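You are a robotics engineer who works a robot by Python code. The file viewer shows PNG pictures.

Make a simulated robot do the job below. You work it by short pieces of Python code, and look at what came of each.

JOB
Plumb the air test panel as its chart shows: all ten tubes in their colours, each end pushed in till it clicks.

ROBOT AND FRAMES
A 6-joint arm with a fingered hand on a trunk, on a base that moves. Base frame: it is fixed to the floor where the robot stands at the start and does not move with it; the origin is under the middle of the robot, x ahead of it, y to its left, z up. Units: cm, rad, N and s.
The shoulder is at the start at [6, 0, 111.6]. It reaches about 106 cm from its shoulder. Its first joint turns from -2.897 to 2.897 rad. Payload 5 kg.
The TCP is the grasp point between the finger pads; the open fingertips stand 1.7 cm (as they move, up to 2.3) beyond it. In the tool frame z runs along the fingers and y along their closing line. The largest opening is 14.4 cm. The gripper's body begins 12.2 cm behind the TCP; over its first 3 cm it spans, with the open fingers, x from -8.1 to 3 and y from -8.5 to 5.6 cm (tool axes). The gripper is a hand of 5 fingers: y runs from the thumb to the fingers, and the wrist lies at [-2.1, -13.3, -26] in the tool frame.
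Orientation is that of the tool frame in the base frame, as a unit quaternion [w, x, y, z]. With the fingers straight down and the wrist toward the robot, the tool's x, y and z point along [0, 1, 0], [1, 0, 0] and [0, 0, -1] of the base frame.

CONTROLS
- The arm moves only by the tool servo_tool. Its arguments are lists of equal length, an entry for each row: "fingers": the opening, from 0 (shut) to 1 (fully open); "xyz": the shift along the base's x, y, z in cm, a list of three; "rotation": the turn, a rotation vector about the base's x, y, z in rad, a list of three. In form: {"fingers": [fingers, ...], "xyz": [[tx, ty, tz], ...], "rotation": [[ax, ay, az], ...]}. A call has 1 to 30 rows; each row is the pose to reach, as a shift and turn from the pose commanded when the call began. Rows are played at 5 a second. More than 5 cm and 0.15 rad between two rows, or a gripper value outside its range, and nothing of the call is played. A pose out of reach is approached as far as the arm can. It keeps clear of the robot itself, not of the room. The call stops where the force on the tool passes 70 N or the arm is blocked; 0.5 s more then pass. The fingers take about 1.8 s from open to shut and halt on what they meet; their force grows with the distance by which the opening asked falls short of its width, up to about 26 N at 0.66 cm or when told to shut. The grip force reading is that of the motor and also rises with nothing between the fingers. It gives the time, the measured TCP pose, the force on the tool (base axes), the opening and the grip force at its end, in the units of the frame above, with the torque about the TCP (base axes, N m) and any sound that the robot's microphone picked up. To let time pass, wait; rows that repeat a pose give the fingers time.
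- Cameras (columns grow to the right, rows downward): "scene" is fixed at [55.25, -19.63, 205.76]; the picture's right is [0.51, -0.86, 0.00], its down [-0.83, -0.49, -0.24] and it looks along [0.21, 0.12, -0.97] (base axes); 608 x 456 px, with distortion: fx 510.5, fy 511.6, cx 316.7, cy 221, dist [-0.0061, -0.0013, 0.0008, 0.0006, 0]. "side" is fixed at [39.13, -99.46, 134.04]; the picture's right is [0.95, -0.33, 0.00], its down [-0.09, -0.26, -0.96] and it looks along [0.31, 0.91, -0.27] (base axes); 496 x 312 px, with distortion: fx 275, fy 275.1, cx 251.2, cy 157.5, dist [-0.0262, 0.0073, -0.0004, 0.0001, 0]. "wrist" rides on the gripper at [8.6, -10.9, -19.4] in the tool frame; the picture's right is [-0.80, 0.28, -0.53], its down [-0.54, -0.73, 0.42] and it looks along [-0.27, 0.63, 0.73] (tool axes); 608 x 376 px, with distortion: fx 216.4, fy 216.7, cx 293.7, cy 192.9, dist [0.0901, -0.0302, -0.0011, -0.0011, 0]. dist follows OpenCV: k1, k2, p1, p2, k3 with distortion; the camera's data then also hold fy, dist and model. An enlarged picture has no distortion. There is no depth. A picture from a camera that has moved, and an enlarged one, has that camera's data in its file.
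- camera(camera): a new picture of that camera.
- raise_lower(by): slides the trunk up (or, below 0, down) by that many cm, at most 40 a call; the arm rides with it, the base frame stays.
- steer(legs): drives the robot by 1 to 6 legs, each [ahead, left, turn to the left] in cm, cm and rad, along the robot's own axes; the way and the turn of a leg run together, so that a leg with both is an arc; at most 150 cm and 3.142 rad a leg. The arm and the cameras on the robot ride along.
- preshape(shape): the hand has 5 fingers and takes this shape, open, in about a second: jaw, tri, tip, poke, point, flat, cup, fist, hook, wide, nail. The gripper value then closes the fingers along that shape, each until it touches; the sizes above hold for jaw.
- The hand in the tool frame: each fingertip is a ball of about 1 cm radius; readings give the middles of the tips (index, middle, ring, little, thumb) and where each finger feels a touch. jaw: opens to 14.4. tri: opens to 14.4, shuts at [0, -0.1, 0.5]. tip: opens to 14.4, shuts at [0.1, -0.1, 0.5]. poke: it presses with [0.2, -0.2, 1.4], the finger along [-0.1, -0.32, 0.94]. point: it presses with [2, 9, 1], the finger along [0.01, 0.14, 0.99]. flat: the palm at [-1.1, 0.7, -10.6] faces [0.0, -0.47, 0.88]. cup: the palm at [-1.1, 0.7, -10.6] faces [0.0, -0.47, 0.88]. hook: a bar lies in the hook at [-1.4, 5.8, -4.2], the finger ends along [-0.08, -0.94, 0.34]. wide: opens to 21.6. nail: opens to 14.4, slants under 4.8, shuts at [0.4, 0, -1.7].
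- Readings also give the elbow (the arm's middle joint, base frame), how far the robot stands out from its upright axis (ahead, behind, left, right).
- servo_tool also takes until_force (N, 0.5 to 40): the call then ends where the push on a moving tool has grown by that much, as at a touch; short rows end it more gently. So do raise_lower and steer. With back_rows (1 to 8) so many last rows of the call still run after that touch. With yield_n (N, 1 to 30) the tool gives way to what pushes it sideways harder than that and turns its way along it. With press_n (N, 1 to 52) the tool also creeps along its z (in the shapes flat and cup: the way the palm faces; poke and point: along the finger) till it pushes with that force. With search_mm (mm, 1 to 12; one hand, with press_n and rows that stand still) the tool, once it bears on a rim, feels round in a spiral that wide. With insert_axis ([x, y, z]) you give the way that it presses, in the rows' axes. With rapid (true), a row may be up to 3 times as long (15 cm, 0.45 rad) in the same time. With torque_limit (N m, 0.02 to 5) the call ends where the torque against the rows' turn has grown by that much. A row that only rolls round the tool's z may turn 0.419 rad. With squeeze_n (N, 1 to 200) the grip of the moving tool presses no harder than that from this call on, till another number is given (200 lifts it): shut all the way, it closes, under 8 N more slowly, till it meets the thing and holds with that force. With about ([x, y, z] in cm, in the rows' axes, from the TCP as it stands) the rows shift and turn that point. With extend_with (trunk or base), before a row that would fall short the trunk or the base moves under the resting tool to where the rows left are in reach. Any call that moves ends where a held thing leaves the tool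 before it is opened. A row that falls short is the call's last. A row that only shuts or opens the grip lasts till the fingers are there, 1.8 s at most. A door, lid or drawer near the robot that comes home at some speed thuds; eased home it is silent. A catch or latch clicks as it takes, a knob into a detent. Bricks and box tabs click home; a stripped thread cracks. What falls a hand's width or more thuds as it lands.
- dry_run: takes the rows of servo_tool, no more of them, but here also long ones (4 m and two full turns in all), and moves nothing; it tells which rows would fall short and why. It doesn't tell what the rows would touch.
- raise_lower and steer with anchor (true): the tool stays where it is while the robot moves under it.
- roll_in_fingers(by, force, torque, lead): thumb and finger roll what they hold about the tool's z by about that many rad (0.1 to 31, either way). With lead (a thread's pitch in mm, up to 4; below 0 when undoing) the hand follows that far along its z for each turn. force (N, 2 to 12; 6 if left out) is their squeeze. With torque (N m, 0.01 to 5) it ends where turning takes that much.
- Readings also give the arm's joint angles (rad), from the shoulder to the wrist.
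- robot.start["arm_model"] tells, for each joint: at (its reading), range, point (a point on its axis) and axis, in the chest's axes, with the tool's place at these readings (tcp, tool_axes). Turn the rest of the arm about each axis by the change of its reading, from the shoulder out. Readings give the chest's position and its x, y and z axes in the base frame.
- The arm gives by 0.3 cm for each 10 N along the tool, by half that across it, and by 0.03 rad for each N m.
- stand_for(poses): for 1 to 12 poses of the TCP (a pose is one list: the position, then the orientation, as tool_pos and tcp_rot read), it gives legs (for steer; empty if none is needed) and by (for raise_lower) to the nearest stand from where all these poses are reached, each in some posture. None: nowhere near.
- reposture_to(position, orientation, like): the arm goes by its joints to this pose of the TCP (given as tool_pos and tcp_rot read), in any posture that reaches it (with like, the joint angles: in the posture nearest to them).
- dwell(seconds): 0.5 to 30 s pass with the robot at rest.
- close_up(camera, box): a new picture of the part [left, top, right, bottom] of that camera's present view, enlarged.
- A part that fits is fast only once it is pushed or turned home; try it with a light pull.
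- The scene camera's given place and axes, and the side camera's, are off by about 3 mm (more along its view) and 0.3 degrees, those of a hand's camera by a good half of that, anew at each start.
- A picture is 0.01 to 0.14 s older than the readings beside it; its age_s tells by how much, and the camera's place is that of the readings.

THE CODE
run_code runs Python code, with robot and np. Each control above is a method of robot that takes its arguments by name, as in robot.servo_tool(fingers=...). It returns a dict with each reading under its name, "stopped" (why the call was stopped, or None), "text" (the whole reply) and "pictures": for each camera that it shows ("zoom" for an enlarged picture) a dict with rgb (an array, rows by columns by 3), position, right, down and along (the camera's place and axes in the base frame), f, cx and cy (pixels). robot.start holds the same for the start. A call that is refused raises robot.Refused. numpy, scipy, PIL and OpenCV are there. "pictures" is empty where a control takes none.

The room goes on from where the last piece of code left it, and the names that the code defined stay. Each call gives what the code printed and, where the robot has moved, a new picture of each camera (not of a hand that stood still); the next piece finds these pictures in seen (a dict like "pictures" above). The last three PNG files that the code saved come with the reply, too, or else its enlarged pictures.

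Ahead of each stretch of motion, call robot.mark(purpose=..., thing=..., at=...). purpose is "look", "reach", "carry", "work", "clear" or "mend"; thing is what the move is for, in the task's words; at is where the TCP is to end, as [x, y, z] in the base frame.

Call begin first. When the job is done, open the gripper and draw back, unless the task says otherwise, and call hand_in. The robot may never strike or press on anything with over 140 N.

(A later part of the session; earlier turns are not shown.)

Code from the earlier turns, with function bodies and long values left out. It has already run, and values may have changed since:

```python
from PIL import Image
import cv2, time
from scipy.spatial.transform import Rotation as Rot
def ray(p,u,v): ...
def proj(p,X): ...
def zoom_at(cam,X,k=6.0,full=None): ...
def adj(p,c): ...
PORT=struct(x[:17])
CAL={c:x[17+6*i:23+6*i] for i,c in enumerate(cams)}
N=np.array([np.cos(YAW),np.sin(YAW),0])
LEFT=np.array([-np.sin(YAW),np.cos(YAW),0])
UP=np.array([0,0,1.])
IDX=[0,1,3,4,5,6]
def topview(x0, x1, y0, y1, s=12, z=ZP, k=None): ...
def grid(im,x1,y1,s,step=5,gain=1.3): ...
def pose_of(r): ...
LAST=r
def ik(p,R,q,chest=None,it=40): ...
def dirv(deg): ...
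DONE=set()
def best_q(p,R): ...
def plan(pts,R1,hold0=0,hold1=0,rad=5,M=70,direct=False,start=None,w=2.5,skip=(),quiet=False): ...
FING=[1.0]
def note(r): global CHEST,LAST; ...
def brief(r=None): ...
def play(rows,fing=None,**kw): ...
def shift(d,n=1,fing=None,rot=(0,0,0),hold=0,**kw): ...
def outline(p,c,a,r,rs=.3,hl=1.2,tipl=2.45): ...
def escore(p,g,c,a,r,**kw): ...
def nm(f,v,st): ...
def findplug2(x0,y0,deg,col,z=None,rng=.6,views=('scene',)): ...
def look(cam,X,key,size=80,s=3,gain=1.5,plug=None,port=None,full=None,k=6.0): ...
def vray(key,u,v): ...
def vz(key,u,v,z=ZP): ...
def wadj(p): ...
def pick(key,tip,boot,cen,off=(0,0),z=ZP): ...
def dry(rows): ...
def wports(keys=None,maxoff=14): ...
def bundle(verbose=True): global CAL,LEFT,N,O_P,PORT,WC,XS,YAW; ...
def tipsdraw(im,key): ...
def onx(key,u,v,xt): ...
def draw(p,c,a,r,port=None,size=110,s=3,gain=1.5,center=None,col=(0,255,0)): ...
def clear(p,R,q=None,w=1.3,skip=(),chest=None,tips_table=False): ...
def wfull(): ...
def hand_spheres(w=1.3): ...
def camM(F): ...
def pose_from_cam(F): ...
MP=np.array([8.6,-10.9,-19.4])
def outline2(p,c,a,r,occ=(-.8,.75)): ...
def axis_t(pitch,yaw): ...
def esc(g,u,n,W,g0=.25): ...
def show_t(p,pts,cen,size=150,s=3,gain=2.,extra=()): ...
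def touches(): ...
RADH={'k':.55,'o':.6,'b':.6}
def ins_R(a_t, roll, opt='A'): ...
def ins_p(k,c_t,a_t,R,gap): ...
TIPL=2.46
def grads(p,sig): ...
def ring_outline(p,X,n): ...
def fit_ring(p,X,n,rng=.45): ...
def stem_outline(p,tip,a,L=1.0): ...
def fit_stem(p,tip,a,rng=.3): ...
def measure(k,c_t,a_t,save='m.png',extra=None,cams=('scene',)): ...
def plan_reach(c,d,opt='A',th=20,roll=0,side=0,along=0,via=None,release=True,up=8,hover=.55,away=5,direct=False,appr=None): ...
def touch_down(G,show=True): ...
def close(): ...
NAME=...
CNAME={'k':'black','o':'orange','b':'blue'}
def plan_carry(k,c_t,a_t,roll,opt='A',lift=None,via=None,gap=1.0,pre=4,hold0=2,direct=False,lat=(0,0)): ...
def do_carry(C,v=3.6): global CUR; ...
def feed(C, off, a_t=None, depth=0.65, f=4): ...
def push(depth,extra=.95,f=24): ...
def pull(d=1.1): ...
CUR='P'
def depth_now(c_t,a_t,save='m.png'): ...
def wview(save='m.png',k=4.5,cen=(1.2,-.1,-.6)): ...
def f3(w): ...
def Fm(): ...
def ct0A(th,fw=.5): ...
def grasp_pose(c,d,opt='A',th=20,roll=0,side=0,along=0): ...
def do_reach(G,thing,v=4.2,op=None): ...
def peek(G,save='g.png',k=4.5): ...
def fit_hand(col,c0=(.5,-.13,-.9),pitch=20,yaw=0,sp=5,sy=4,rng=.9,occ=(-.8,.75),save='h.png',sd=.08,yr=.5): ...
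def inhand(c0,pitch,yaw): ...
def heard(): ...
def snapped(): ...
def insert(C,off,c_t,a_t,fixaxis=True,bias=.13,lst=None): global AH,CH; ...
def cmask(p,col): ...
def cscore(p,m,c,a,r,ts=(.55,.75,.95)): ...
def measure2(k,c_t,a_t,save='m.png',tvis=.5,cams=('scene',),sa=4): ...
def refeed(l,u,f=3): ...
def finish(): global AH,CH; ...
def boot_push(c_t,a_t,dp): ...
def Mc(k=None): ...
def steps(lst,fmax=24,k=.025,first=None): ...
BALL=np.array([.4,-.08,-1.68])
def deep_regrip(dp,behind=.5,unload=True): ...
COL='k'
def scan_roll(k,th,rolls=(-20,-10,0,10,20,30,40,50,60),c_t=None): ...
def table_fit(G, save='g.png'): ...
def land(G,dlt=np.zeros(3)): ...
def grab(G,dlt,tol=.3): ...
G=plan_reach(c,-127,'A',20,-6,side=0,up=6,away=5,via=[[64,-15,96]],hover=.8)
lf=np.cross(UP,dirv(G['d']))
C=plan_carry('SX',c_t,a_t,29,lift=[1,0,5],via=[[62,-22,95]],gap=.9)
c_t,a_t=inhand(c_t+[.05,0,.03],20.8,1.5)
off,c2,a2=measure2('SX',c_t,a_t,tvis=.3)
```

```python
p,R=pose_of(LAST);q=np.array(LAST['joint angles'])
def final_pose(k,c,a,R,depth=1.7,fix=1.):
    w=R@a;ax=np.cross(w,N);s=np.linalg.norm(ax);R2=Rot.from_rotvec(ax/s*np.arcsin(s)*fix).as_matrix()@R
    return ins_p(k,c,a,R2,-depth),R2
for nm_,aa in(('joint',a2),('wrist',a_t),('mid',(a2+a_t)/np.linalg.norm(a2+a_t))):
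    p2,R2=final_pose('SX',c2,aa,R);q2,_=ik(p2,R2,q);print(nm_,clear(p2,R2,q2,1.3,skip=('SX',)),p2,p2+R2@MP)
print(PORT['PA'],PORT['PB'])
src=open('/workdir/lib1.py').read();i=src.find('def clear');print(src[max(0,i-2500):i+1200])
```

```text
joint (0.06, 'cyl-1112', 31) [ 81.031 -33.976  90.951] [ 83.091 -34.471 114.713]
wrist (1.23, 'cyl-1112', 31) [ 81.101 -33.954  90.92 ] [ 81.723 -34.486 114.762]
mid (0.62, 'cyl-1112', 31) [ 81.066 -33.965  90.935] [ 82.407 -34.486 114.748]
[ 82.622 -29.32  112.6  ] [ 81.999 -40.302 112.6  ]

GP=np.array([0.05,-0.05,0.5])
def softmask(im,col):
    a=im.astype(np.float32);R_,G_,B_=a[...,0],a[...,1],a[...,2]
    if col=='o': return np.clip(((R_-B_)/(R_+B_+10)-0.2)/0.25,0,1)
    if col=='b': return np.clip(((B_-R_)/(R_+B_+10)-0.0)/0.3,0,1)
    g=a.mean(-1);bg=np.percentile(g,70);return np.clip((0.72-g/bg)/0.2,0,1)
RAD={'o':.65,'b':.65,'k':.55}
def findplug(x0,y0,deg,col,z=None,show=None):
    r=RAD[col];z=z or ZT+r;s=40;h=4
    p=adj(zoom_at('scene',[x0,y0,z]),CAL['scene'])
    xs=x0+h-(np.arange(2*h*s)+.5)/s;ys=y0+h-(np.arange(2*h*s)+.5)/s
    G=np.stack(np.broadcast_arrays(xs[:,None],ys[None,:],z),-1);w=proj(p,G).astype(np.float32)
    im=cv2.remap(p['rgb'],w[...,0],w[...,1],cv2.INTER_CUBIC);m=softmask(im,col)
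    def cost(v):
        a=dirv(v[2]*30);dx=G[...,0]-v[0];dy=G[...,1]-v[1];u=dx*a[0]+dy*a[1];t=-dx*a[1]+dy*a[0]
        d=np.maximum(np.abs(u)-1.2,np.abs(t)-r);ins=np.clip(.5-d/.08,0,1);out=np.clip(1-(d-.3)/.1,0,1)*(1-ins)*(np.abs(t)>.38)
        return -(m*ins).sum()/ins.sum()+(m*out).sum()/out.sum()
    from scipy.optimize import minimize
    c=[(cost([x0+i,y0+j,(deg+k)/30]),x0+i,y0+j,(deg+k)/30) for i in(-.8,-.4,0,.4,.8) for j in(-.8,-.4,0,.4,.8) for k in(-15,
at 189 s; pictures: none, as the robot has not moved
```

```python
def flat_axis(c,a,keep_up=0.):
    p,R=pose_of(LAST);w=R@a;w[2]=keep_up;w/=np.linalg.norm(w);a1=R.T@w
    return c+a*TIPL-a1*TIPL,a1
c3,a3=flat_axis(c2,a2)
p2,R2=final_pose('SX',c3,a3,R);q2,_=ik(p2,R2,q);print(clear(p2,R2,q2,1.3,skip=('SX',)))
ok=insert(C,off,c3,a3,bias=0);print(ok)
```

```text
(0.8, 'cyl-1112', 31)
t 191.2 p [79.78, -33.71, 90.6] F [-1.0, 1.5, -0.2] w 0.25 g 17.7 tips [0.51, 0.92, -1.65] [0.52, -1.45, -1.66] q [0.503, 0.965, 0.0, 0.962, -0.251, 1.021, 0.901] stop stopped in row 7: the force on the tool changed by as much as was asked; the commanded pose now lies on the row's line, as far along as the tool got ['touch: [[0.24, 0.34, -0.9], -, -, -, [0.07, -0.7, -0.75]]', "joints allow a turn about the tool's z of: [0.349, -0.524]", "stopped in row 7: the force on the tool changed by as much as was asked; the commanded pose now lies on the row's line, as far along as the tool got"]
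in hand c [ 0.835 -0.202 -0.913] pitch 13.1 yaw 4.6 score 0.444
tip-port (N,left,up): by pose [0.36 0.16 0.  ] wrist [ 0.39 -0.01  0.  ] view [ 0.07  0.01 -1.  ] ring 0.68
both [ 0.39 -0.01  0.  ] axis [0.24 4.67]
 step 0.91 lat [0. 0.] F [-6.95 -0.81  0.49] M [ -9.8 -19.7] g 26.1 w 0.25 []
 step 0.25 lat [ 0.12 -0.06] F [-3.3  -0.78  0.6 ] M [-0.8 -4.2] g 26.1 w 0.22 []
 step 0.2 lat [ 0.06 -0.01] F [-8.53 -0.34  1.56] M [ 4.3 -2. ] g 25.8 w 0.22 []
 step 0.2 lat [0.03 0.06] F [-12.94  -0.21   1.41] M [10.  -4.9] g 26.3 w 0.22 []
 step 0.2 lat [0.06 0.12] F [-14.9   -0.21   0.53] M [ 7.4 -5.6] g 25.8 w 0.22 []
NO SNAP
in hand c [-0.093 -0.223 -1.241] pitch 11.3 yaw 3.0 score 0.402
tip-port (N,left,up): by pose [0.61 0.01 0.15] wrist [ 0.72 -0.01  0.15] view [ 0.    0.01 -1.  ] ring 0.75
both [ 0.72 -0.01  0.15] axis [0.48 6.77]
False
at 196 s; pictures: scene, wrist, side, m.png
```

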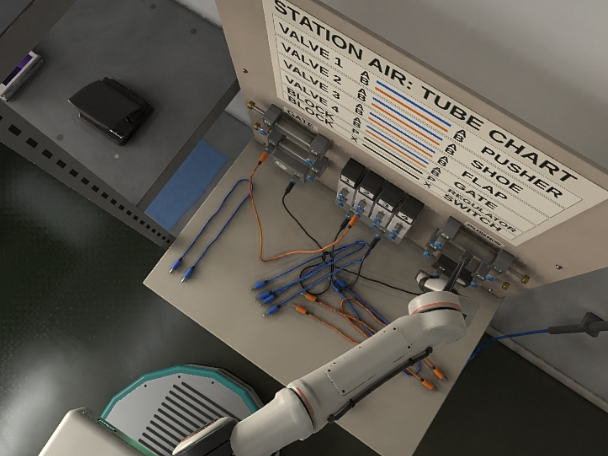

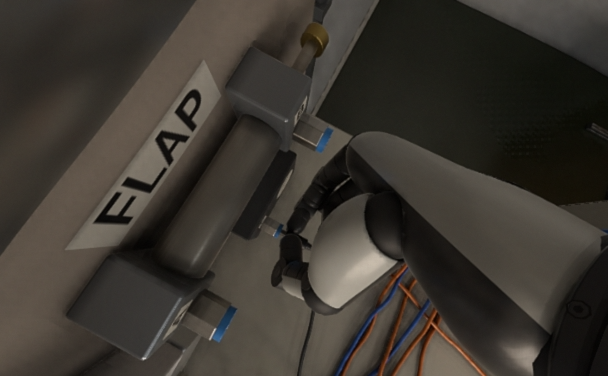

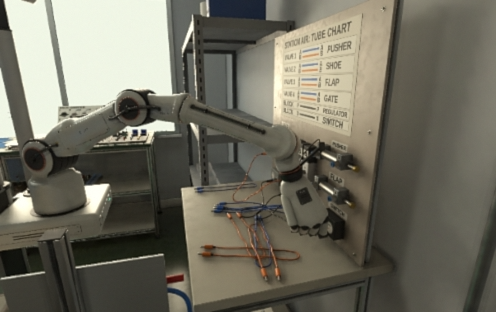

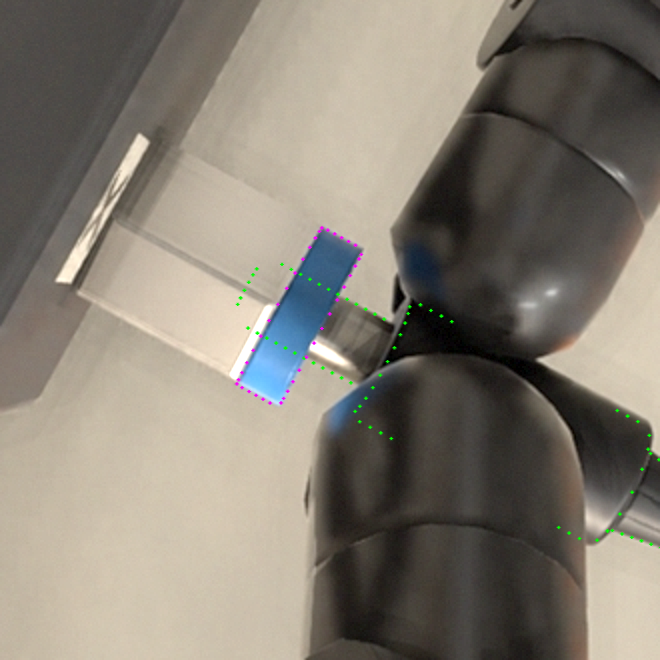

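```python
ps=adj(zoom_at('scene',PORT['SX']-N*1.2),CAL['scene'])
pts=outline2(ps,PORT['SX']+N*(.72-TIPL),N,.55,(0,0))[0]
im1=show_t(ps,pts,PORT['SX']-N*1.2,size=90,s=4,gain=1.8)
ps=adj(zoom_at('side',PORT['SX']-N*1.2),CAL['side'])
pts=outline2(ps,PORT['SX']+N*(.72-TIPL),N,.55,(0,0))[0]
im2=show_t(ps,pts,PORT['SX']-N*1.2,size=90,s=4,gain=1.8)
Image.fromarray(np.hstack([im1,im2])).save('a.png');brief();print(BALL)
p,R=pose_of(LAST);print(clear(p,R,np.array(LAST['joint angles']),1.3,skip=('SX',)), R@axis_t(20,0))
```

```text
t 196.2 p [81.01, -33.83, 90.67] F [-14.7, -0.7, 0.0] w 0.22 g 25.8 tips [0.54, 0.99, -1.63] [0.34, -1.52, -1.78] q [0.492, 1.019, 0.0, 0.866, -0.274, 1.077, 0.901] stop None ['mean force: [-14.89, 0.63, 0.53]', 'touch: [[0.46, 0.38, -1.02], -, -, -, [0.13, -0.74, -0.99]]', "joints allow a turn about the tool's z of: [0.175, -1.92]"]
[ 0.4  -0.08 -1.68]
(0.63, 'cyl-1112', 31) [0.997 0.071 0.012]
at 196 s; pictures: a.png
```

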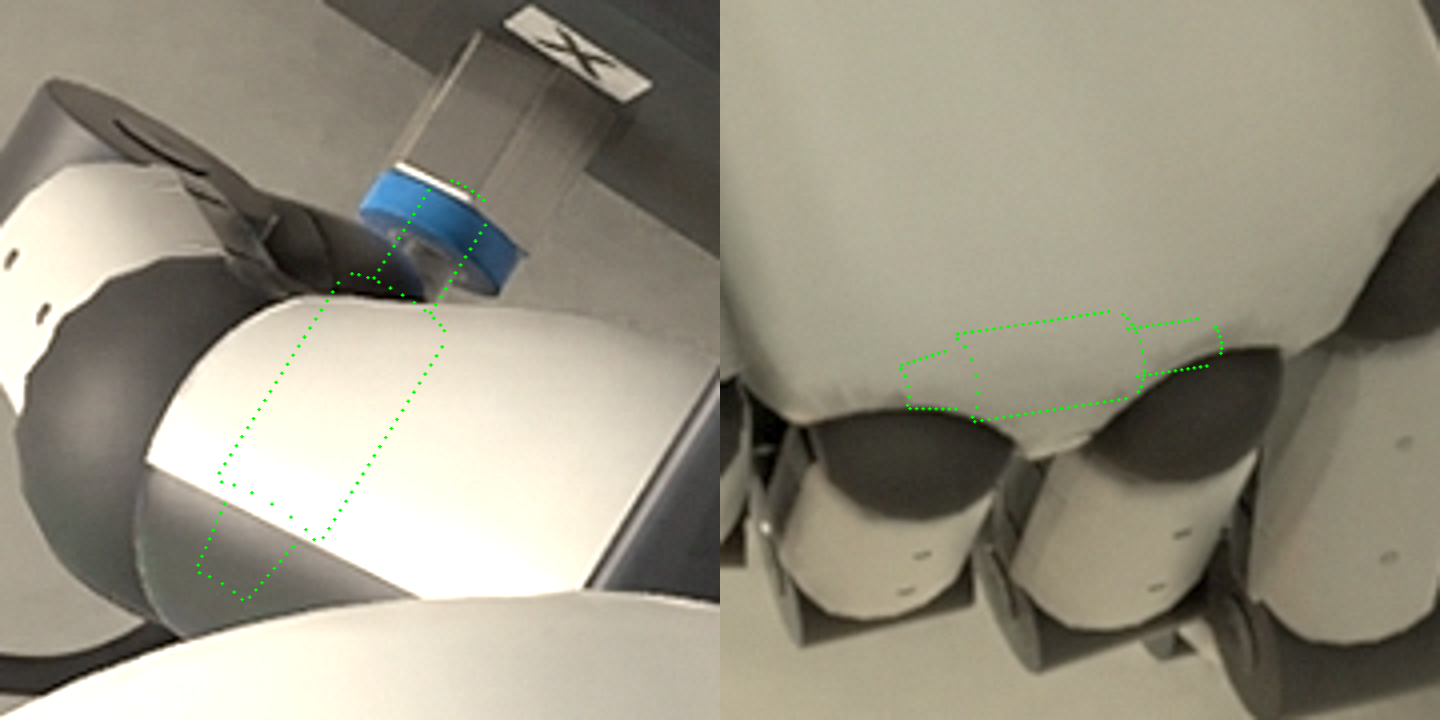

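```python
def deep_regrip2(dp,Rt=None,behind=.5,dry=False):
    F=max(-Fm()@N,0);p,R=pose_of(LAST);pc_,_=pose_from_cam(wfull());p=(p+pc_)/2
    Rt=R if Rt is None else Rt
    tgt=PORT[CUR]-N*(TIPL-dp+behind)-Rt@BALL
    dlt=tgt-p-N*F*.035;u2=-N*F*.045;rv=Rot.from_matrix(Rt@R.T).as_rotvec()
    ps=tgt+N*(1.28-dp+.5);q2,ok=ik(ps,Rt,np.array(LAST['joint angles']))
    print('regrip shift',f3(dlt),'rot',np.degrees(rv).round(1),'seated',clear(ps,Rt,q2,1.3,skip=(CUR,)),ok,q2[IDX].round(2))
    if dry: return
    robot.mark(purpose='work',thing=CNAME[COL]+' tube end into '+NAME[CUR],at=C['ps'].tolist())
    rows=([u2*.9] if F>3 else [])+[u2,u2,u2,(u2+dlt)/2,dlt];f=([0] if F>3 else [])+[.14]*5
    rot=[np.zeros(3)]*(len(rows)-2)+[rv/2,rv]
    note(robot.servo_tool(fingers=f,xyz=[r_.tolist() for r_ in rows],rotation=[r_.tolist() for r_ in rot]));FING[0]=.14;brief()
Rt=ins_R(axis_t(22,1),29)
deep_regrip2(.72,Rt);wview()
```

```text
regrip shift [-1.3   0.28 -0.32] rot [ 0.3 -1.6 -7.4] seated (0.81, 'cyl-1112', 31) True [ 0.48  0.98  0.96 -0.29  0.99  1.1 ]
t 198.7 p [80.33, -33.34, 90.53] F [-0.5, -0.2, -0.8] w 2.1 g 0.0 tips [0.43, 2.08, -1.64] [0.34, -2.13, -1.73] q [0.483, 0.929, 0.0, 1.042, -0.267, 0.939, 1.098] stop None ["joints allow a turn about the tool's z of: [0.349, -0.524]"]
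at 199 s; pictures: scene, wrist, side, m.png
```

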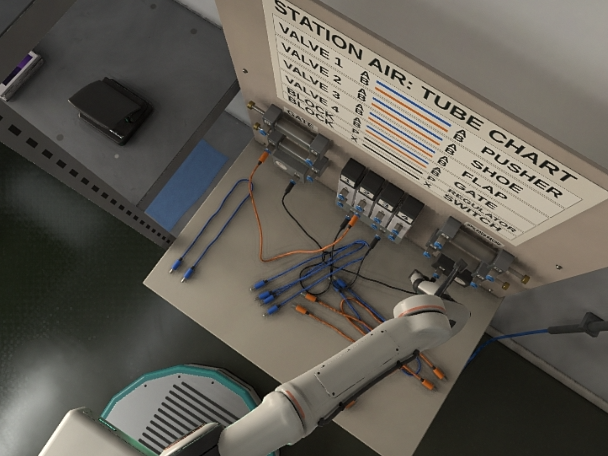

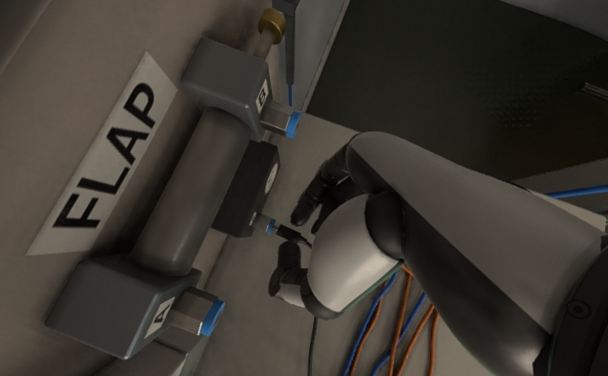

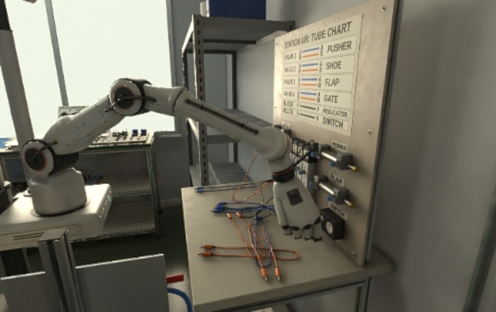

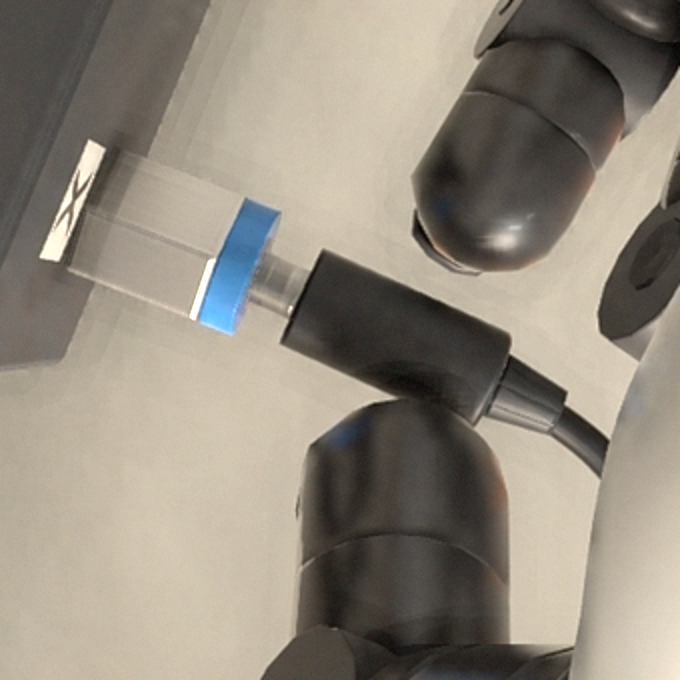

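```python
shift([0,0,0],n=2,fing=0,squeeze_n=200);brief()
ok=steps([.45,.25,.25,.2,.2,.2])
if ok: pull(max(-Fm()@N,4)*.042+.3);print(f3(Fm()))
wview()
```

```text
t 200.4 p [80.21, -33.39, 90.44] F [-1.3, -1.5, -0.5] w 0.56 g 26.5 tips [0.7, 1.21, -1.56] [0.35, -1.41, -1.92] q [0.483, 0.932, 0.0, 1.035, -0.274, 0.953, 1.1] stop None ['mean force: [-0.47, -0.51, -0.09]', 'touch: [[0.62, 0.59, -1.41], -, -, -, [0.3, -0.6, -1.6]]', "joints allow a turn about the tool's z of: [0.349, -0.524]"]
 step 0.45 lat [0.11 0.06] F [-10.64  -3.27  -0.28] M [11.4  3.5] g 25.9 w 0.56 []
 step 0.25 lat [-0.04  0.12] F [-12.27  -2.86  -0.94] M [-1.4 -3.1] g 26.6 w 0.56 []
 step 0.25 lat [ 0.03 -0.02] F [-11.55  -2.91  -0.87] M [ 5.2 -2.8] g 25.8 w 0.57 ['heard: snap']
t 203.8 p [80.83, -33.34, 90.6] F [6.0, -4.6, -0.8] w 0.55 g 26.3 tips [0.7, 1.21, -1.56] [0.52, -1.43, -1.89] q [0.48, 0.937, 0.0, 1.021, -0.276, 0.958, 1.1] stop None ['touch: [[0.71, 0.46, -1.44], -, -, -, [0.41, -0.55, -1.68]]', "joints allow a turn about the tool's z of: [0.349, -0.524]"]
[ 6.25 -4.25 -0.8 ]
at 204 s; pictures: scene, wrist, side, m.png
```

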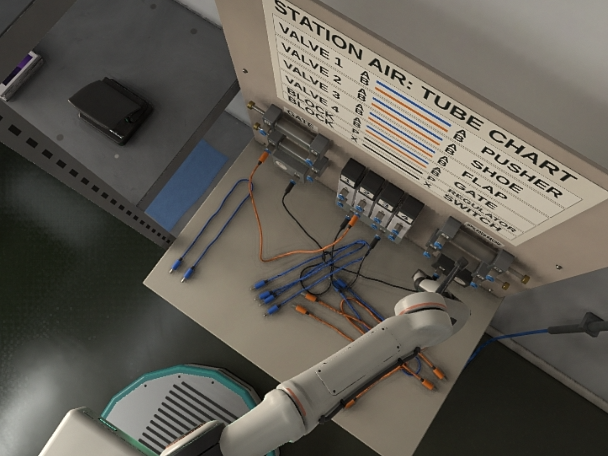

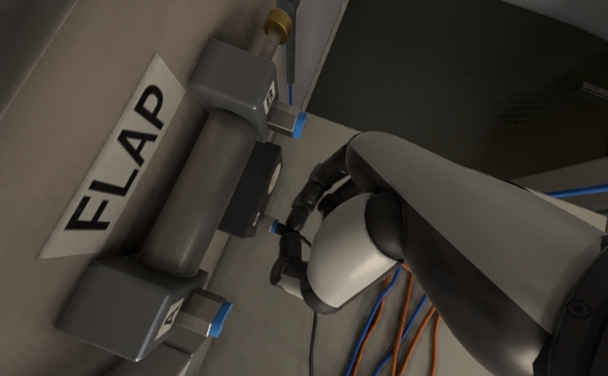

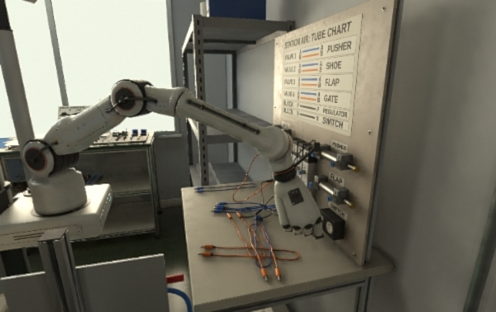

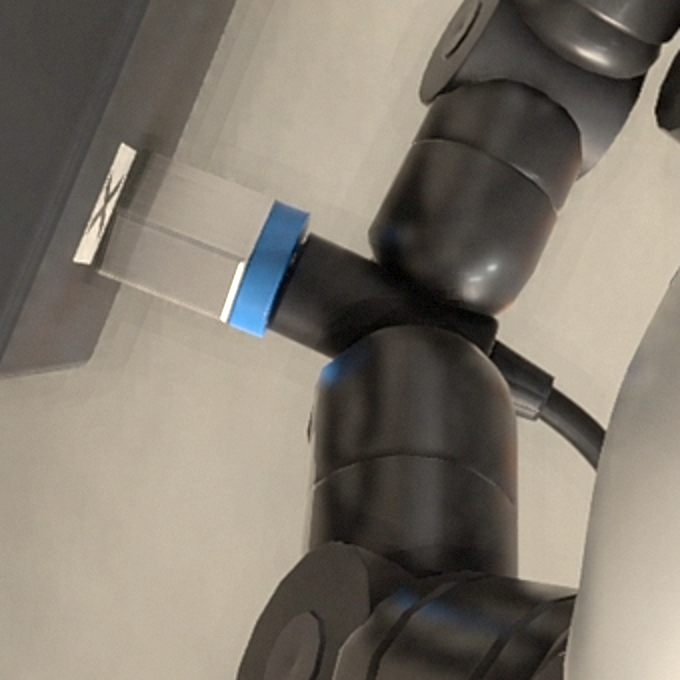

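```python
def seat_view(keys,cam='scene',size=60,s=4,save='a.png'):
    ims=[]
    for k in keys:
        ps=adj(zoom_at(cam,PORT[k]-N*1.0),CAL[cam])
        pts=outline2(ps,PORT[k]+N*(1.28-TIPL),N,.57,(-1.05,1.05),front=True)[0][:0]
        im=show_t(ps,pts,PORT[k]-N*1.0,size=size,s=s,gain=1.8);cv2.putText(im,k,(5,25),0,.9,(255,255,0),2);ims.append(im)
    n=min(len(ims),4)
    while len(ims)%n: ims.append(ims[0]*0)
    Image.fromarray(np.vstack([np.hstack(ims[i:i+n]) for i in range(0,len(ims),n)])).save(save)
seat_view(['P','X','RP','2B'],size=48)
def bench(x0=42,x1=86,y0=-52,y1=24,s=17,save='t.png'):
    tv=topview(x0,x1,y0,y1,s);g=grid(tv,x1,y1,s)
    (g if isinstance(g,Image.Image) else Image.fromarray(g)).save(save)
bench()
ps=robot.close_up(camera='side',box=[180,170,320,290])['pictures']['zoom'];Image.fromarray(np.clip(ps['rgb']*1.4,0,255).astype(np.uint8)).resize((ps['rgb'].shape[1]*2,ps['rgb'].shape[0]*2),Image.LANCZOS).save('s.png')
```

```text
at 204 s; pictures: a.png, t.png, s.png
```

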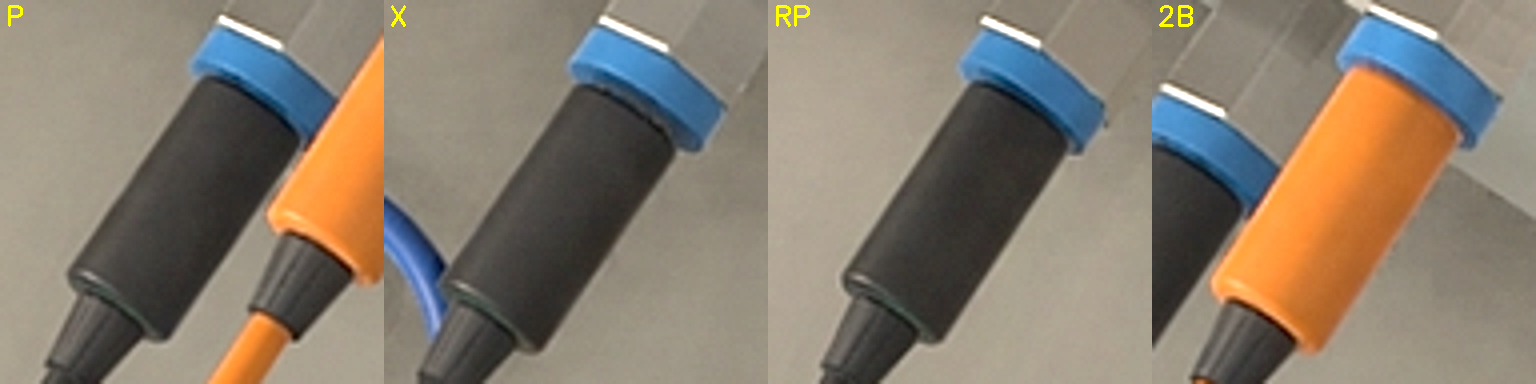

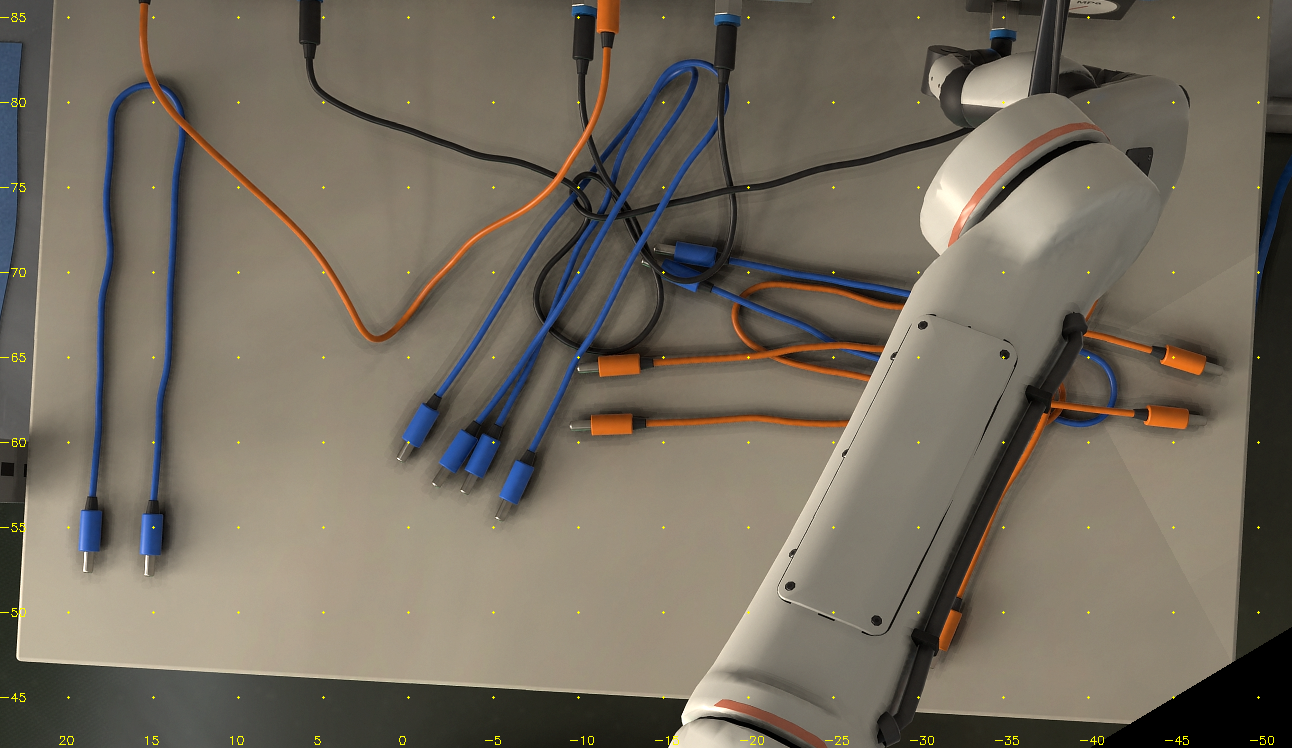

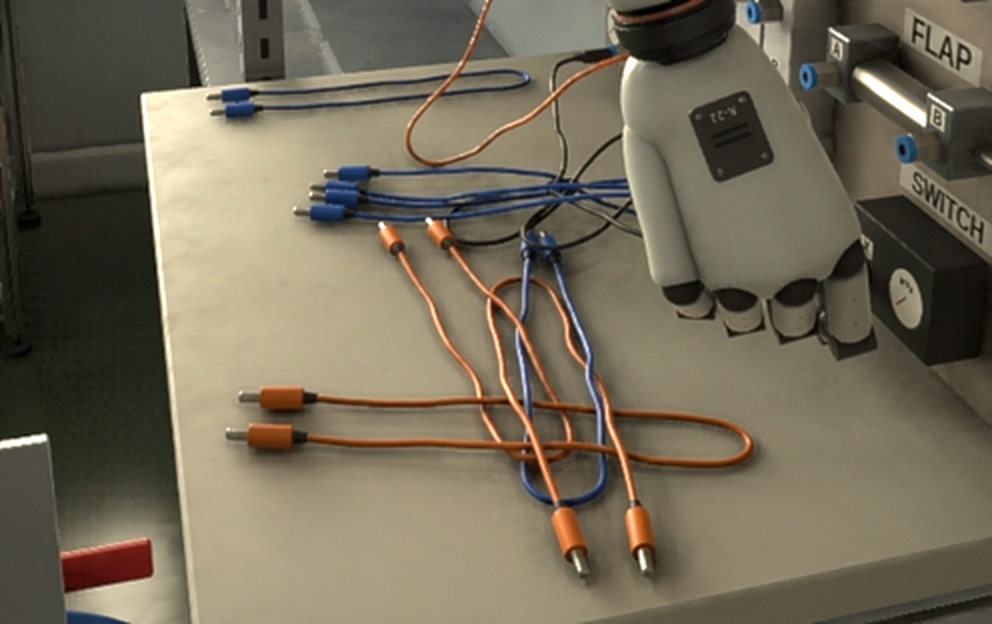

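```python
def seat_depth(k,col,cam='scene',show=False):
    ps=adj(zoom_at(cam,PORT[k]-N*1.0),CAL[cam]);r=RADH[col]
    # ring position from its rear edge and flanks only
    uv,pts,s2=fit_ring(ps,PORT[k],N,.15);o,d_=ray(ps,*uv);X=o+d_*((PORT[k]-o)@d_)
    g=grads(ps,.9)
    def f(v):
        a=N+LEFT*v[2]*.3;a/=np.linalg.norm(a);c=X+N*v[0]+LEFT*v[1]-a*TIPL
        u,n,W=outline2(ps,c,a,r,(0,0));t=outline_t(c,a,u)
        return -esc(g,u[t],n[t],W[t],.15)
    def outline_t(c,a,u):
        lim=proj(ps,X-N*.3);dn=proj(ps,X-N*1.3)-lim
        return (u-lim)@dn>0
    w=min((f(w),w) for w in[(i,j,0) for i in np.arange(.6,1.5,.03) for j in(-.08,-.04,0,.04,.08)])[1]
    o=nm(f,w,.02);return round(o.x[0],2),round(-o.fun,2),round(s2,2)
for k,cl in(('P','k'),('X','k'),('RP','k'),('2B','o'),('SB','o')): print(k,[seat_depth(k,cl) for _ in range(2)])
print(depth_now(np.array([.9,-.08,-1.5]),axis_t(22,1))[0])
```

```text
P [(np.float64(1.18), np.float64(0.76), np.float64(0.4)), (np.float64(1.18), np.float64(0.76), np.float64(0.4))]
X [(np.float64(1.08), np.float64(0.72), np.float64(0.58)), (np.float64(1.08), np.float64(0.72), np.float64(0.58))]
RP [(np.float64(1.16), np.float64(0.76), np.float64(0.53)), (np.float64(1.16), np.float64(0.76), np.float64(0.54))]
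2B [(np.float64(1.17), np.float64(0.71), np.float64(0.54)), (np.float64(1.16), np.float64(0.71), np.float64(0.54))]
SB [(np.float64(1.15), np.float64(0.7), np.float64(0.55)), (np.float64(1.15), np.float64(0.7), np.float64(0.55))]
in hand c [ 0.322 -0.37  -1.545] pitch 22.4 yaw 4.3 score 0.363
tip-port (N,left,up): by pose [0.61 0.33 0.15] wrist [0.44 0.3  0.14] view [ 0.06  0.01 -1.  ] ring 0.75
both [0.44 0.3  0.14] axis [-2.5  -1.74]
0.43900909235488594
at 204 s; pictures: m.png
```

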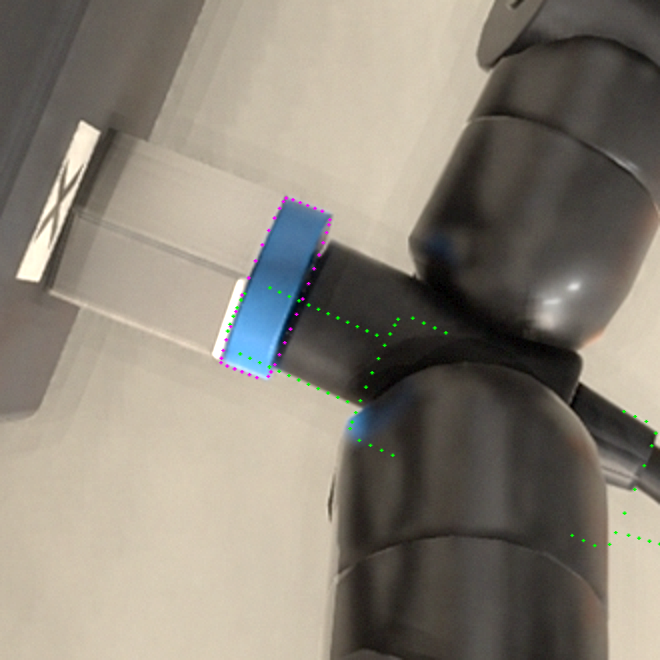

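```python
def plan_touch(k,Rt,dp,behind=.5,up=3.2,back=2.0):
    tgt=PORT[k]-N*(TIPL-dp+behind)-Rt@BALL;p,R=pose_of(LAST)
    e=-R[:,2]*1.0-N*.55;e/=np.linalg.norm(e);e2=-Rt[:,2]*1.0-N*.55;e2/=np.linalg.norm(e2)
    pts=[p+e*2.2,p+e*3.2-N*back,tgt+e2*3.2-N*back,tgt+e2*2.2,tgt]
    path,info=plan(pts,Rt,hold0=3,hold1=3,rad=3,w=2.3,skip=(CUR,k),direct=True)
    print('seated',clear(tgt+N*.6,Rt,path[-1][2],1.3,skip=(k,)))
    return dict(path=path,info=info,pg=tgt,Rg=Rt,release=True)
for ro,th in((29,22),(29,25),(25,24),(33,24)):
    G=plan_touch('X',ins_R(axis_t(th,1),ro),1.19)
```

```text
{'ok': True, 'L': np.float64(23.8), 'rot': 0.01, 'margin': np.float64(0.97), 'j6min': np.float64(0.8), 'j4min': np.float64(1.0), 'clear': (0.94, '2B', 3), 'at': 0.99, 'q': array([ 0.26,  0.8 ,  1.28, -0.37,  0.85,  1.43])}
seated (0.96, '3B', 3)
{'ok': True, 'L': np.float64(23.8), 'rot': 0.05, 'margin': np.float64(0.97), 'j6min': np.float64(0.72), 'j4min': np.float64(1.0), 'clear': (0.92, '2B', 3), 'at': 0.99, 'q': array([ 0.26,  0.77,  1.34, -0.36,  0.76,  1.5 ])}
seated (1.18, '3B', 3)
{'ok': True, 'L': np.float64(23.8), 'rot': 0.08, 'margin': np.float64(0.97), 'j6min': np.float64(0.73), 'j4min': np.float64(1.0), 'clear': (0.52, '2B', 3), 'at': 0.99, 'q': array([ 0.24,  0.77,  1.33, -0.48,  0.78,  1.58])}
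seated (0.81, '2B', 3)
{'ok': True, 'L': np.float64(23.8), 'rot': 0.07, 'margin': np.float64(0.97), 'j6min': np.float64(0.77), 'j4min': np.float64(1.0), 'clear': (1.37, '2B', 3), 'at': 0.99, 'q': array([ 0.29,  0.79,  1.3 , -0.25,  0.81,  1.38])}
seated (0.96, '3B', 3)
at 204 s; pictures: none, as the robot has not moved
```

```python
G=plan_touch('X',ins_R(axis_t(23,1),31),1.19)
do_reach(G,'black tube end in block X');CUR='X';wview()
```

```text
{'ok': True, 'L': np.float64(23.8), 'rot': 0.03, 'margin': np.float64(0.97), 'j6min': np.float64(0.78), 'j4min': np.float64(1.0), 'clear': (1.15, '2B', 3), 'at': 0.99, 'q': array([ 0.27,  0.79,  1.29, -0.31,  0.83,  1.41])}
seated (0.95, '3B', 3)
t 209.0 p [81.33, -17.72, 90.5] F [-0.3, 0.3, -0.7] w 2.22 g 0.1 tips [0.41, 2.2, -1.65] [0.26, -2.11, -1.79] q [0.272, 0.78, 0.0, 1.306, -0.316, 0.822, 1.421] stop None ["joints allow a turn about the tool's z of: [0.873, -0.524]"]
at 209 s; pictures: scene, wrist, side, m.png
```

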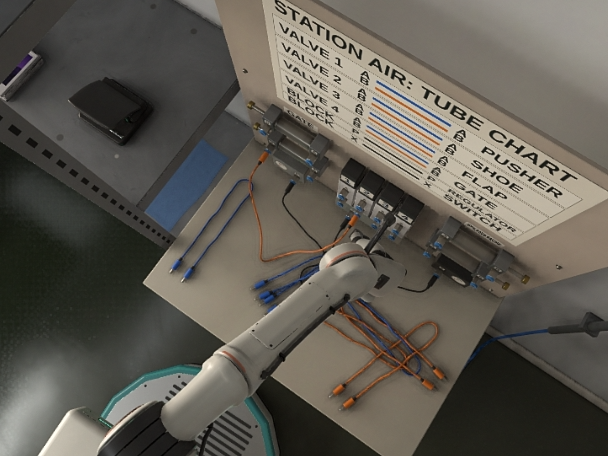

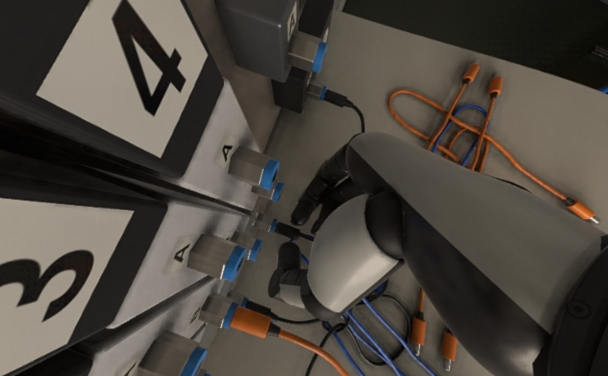

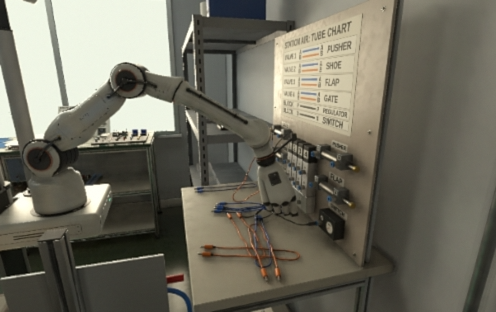

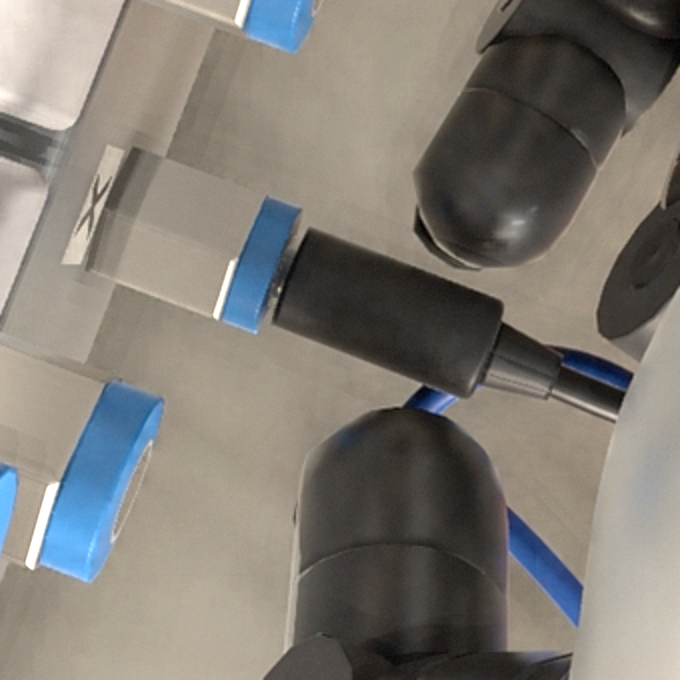

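```python
robot.mark(purpose='work',thing='black tube end into block X',at=(G['pg']+N*.3).tolist())
shift(-LEFT*.2,n=1,hold=1,fing=0,squeeze_n=200);brief()
ok=steps([.5,.25]);wview()
```

```text
t 209.9 p [81.48, -18.02, 90.57] F [0.1, -1.3, 0.1] w 0.64 g 18.0 tips [0.43, 1.31, -1.42] [0.25, -1.61, -1.64] q [0.276, 0.78, 0.0, 1.302, -0.314, 0.822, 1.417] stop None ['touch: [[0.38, 0.53, -1.44], -, -, -, [0.23, -0.74, -1.51]]', "joints allow a turn about the tool's z of: [0.873, -0.524]"]
 step 0.5 lat [0. 0.] F [-9.9  -1.66  0.23] M [11.4 -2.2] g 26.5 w 0.53 []
 step 0.25 lat [0.02 0.13] F [-14.46  -1.66   0.03] M [ 4.1 -3.6] g 25.9 w 0.53 []
at 212 s; pictures: scene, wrist, side, m.png
```

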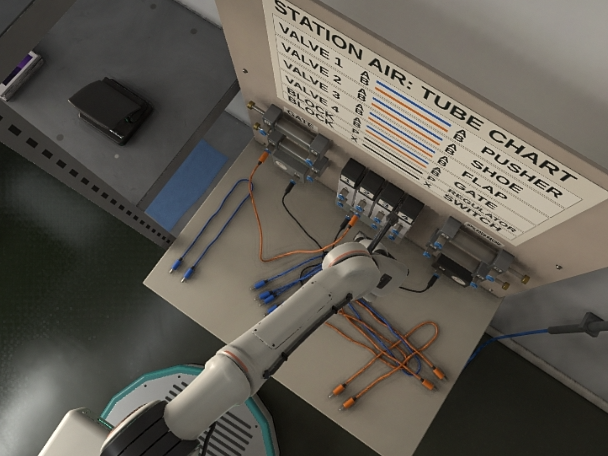

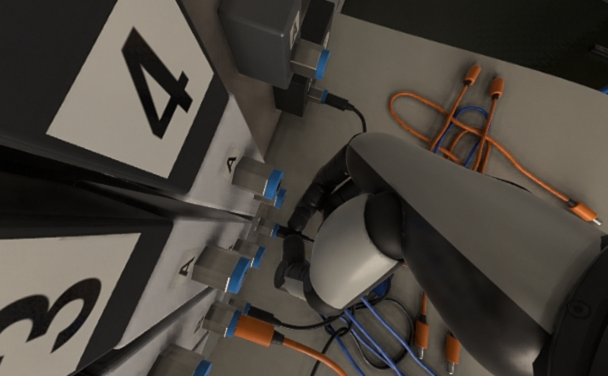

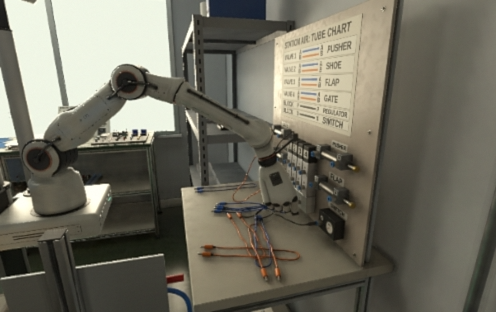

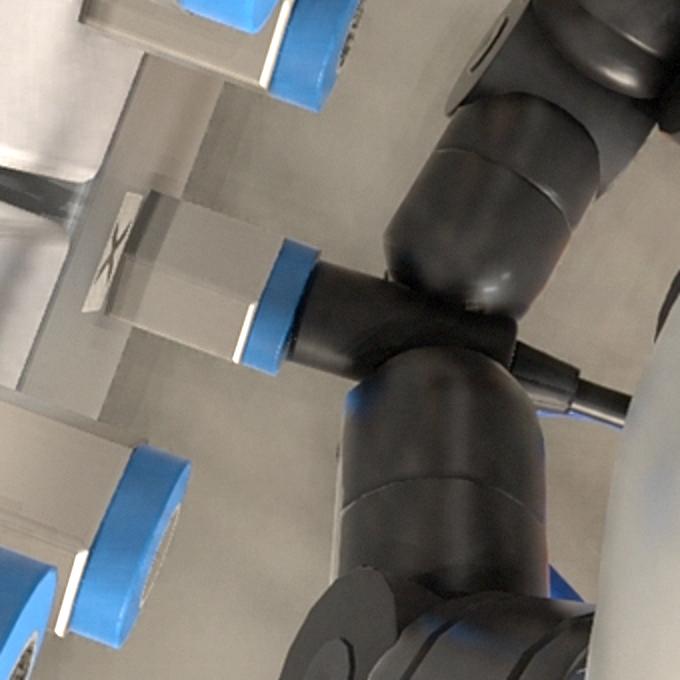

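```python
bench(44,82,-52,-14,30)
ps=robot.close_up(camera='wrist',box=[380,50,608,240])['pictures']['zoom'];Image.fromarray(np.clip(ps['rgb']*1.5,0,255).astype(np.uint8)).resize((ps['rgb'].shape[1]*2,ps['rgb'].shape[0]*2),Image.LANCZOS).save('s.png')
```

```text
at 212 s; pictures: t.png, s.png
```

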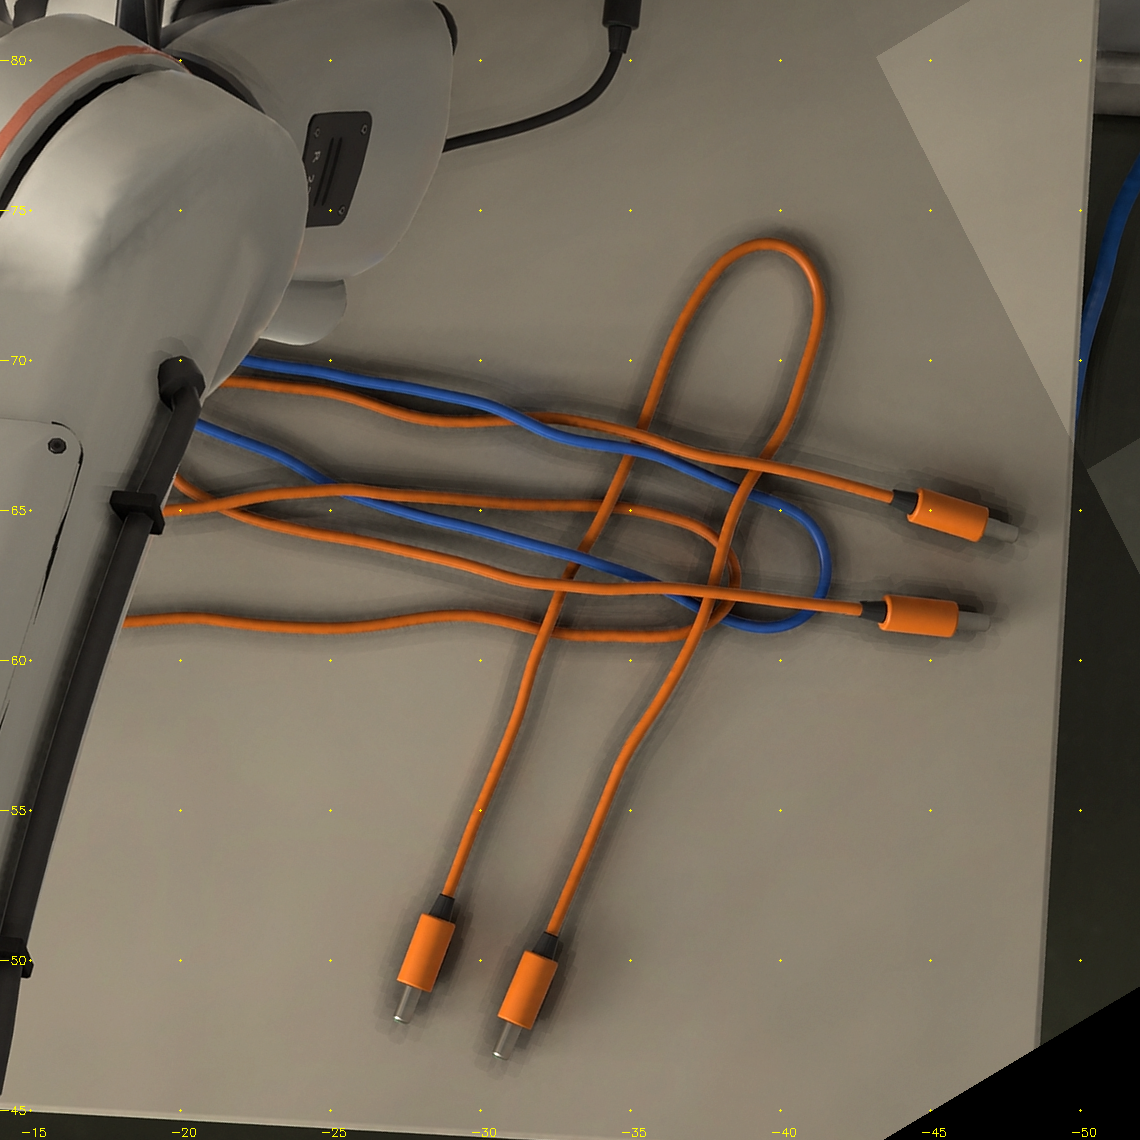

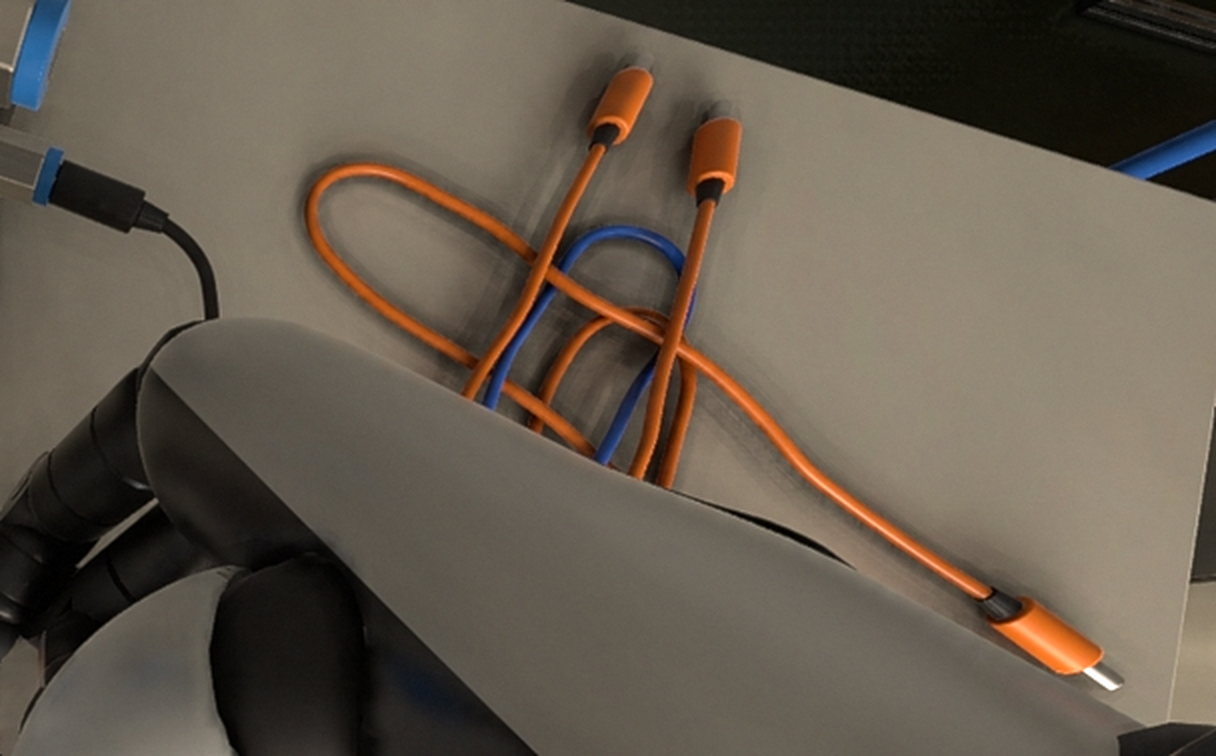

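```python
D0=set(DONE);print(D0,CUR)
def seq_check(order,th=21,c=np.array([.6,-.13,-.85]),rolls=range(-30,61,10)):
    global DONE
    keep=set(DONE);DONE.add(CUR);a=axis_t(th,1)
    for k in order:
        out=[]
        for ro in rolls:
            R=ins_R(a,ro);p=ins_p(k,c,a,R,-1.7);q=best_q(p,R)
            if q is None: out.append('%d:--'%ro);continue
            cl=clear(p,R,q,1.3,skip=(k,));out.append('%d:%.1f%s%s'%(ro,cl[0],cl[1][:7],'!' if (q[3]<.6 or abs(q[5])<.25) else ''))
        print(k,' '.join(out));DONE.add(k)
    DONE.clear();DONE.update(keep)
seq_check(['FB','3B','1B','PB','4B','GB','SA','2A','FA','3A','1A','PA','4A','GA'])
```

```text
{'SB', 'RP', '2B', 'X', 'SX', 'P'} X
FB -30:0.9valves -20:1.5PB -10:2.1PB 0:2.2PB 10:2.4cyl-110 20:2.2PB 30:1.5PB! 40:-- 50:-- 60:--
3B -30:-1.22B -20:-1.12B -10:-0.52B 0:-0.14B 10:-0.54B 20:-0.74B 30:-0.44B 40:0.14B 50:0.33A 60:-0.03A
1B -30:-0.8GB -20:-0.5GB -10:0.22A 0:-0.52B 10:-1.32B 20:-1.82B 30:-1.12B 40:-1.12B 50:-1.43B 60:-0.93B
PB -30:2.4cyl-111 -20:2.4cyl-111 -10:2.4cyl-111 0:2.4cyl-111 10:2.4cyl-111 20:-- 30:-- 40:-- 50:-- 60:--
4B -30:-1.9GA -20:-1.13B -10:-0.53B 0:0.13B 10:0.7FA 20:0.63A 30:0.63A 40:0.94A 50:0.34A 60:-0.04A
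GB -30:-7.6post! -20:-6.0post! -10:-3.4post! 0:-1.8post 10:1.2post 20:2.4cyl1112 30:2.4cyl1112 40:2.3GA 50:1.9GA 60:1.8GA
SA -30:-0.7post -20:-0.1GB -10:0.8GB 0:2.11A 10:1.31A 20:0.51A 30:0.31A 40:0.81A 50:0.71B 60:-0.21B
2A -30:0.11A -20:0.11A -10:0.41A 0:-0.13A 10:-0.53A 20:-0.73A 30:-0.43A 40:0.13A 50:0.73A 60:0.63B
FA -30:0.84A -20:1.14A -10:1.44A 0:1.74A 10:2.4cyl-110 20:2.2PA 30:1.5PA 40:1.1PB 50:0.5FB 60:--
3A -30:-1.22A -20:-1.12A -10:-0.52A 0:-0.14A 10:-0.54A 20:-0.74A 30:-0.44A 40:0.14A 50:0.74A 60:0.64B
1A -30:0.5cyl1112 -20:0.92A -10:0.22A 0:-0.52A 10:-1.32A 20:-1.82A 30:-1.12A 40:-1.12A 50:-1.43A 60:-0.93A
PA -30:2.4cyl-111 -20:2.4cyl-111 -10:2.4cyl-111 0:2.4cyl-111 10:2.4cyl-111 20:2.4cyl-111 30:2.0PB 40:1.4PB! 50:-- 60:--
4A -30:-1.23A -20:-1.13A -10:-0.53A 0:0.13A 10:0.1PA 20:-0.9PA 30:-0.3PA 40:-1.2PA 50:-1.2FA 60:-1.0FA
GA -30:-0.8post -20:1.2post -10:2.4cyl1112 0:2.4cyl1112 10:2.4cyl1112 20:2.4valves 30:2.4cyl1112 40:2.4cyl1112 50:2.4cyl1112 60:2.4cyl1112
at 212 s; pictures: none, as the robot has not moved
```

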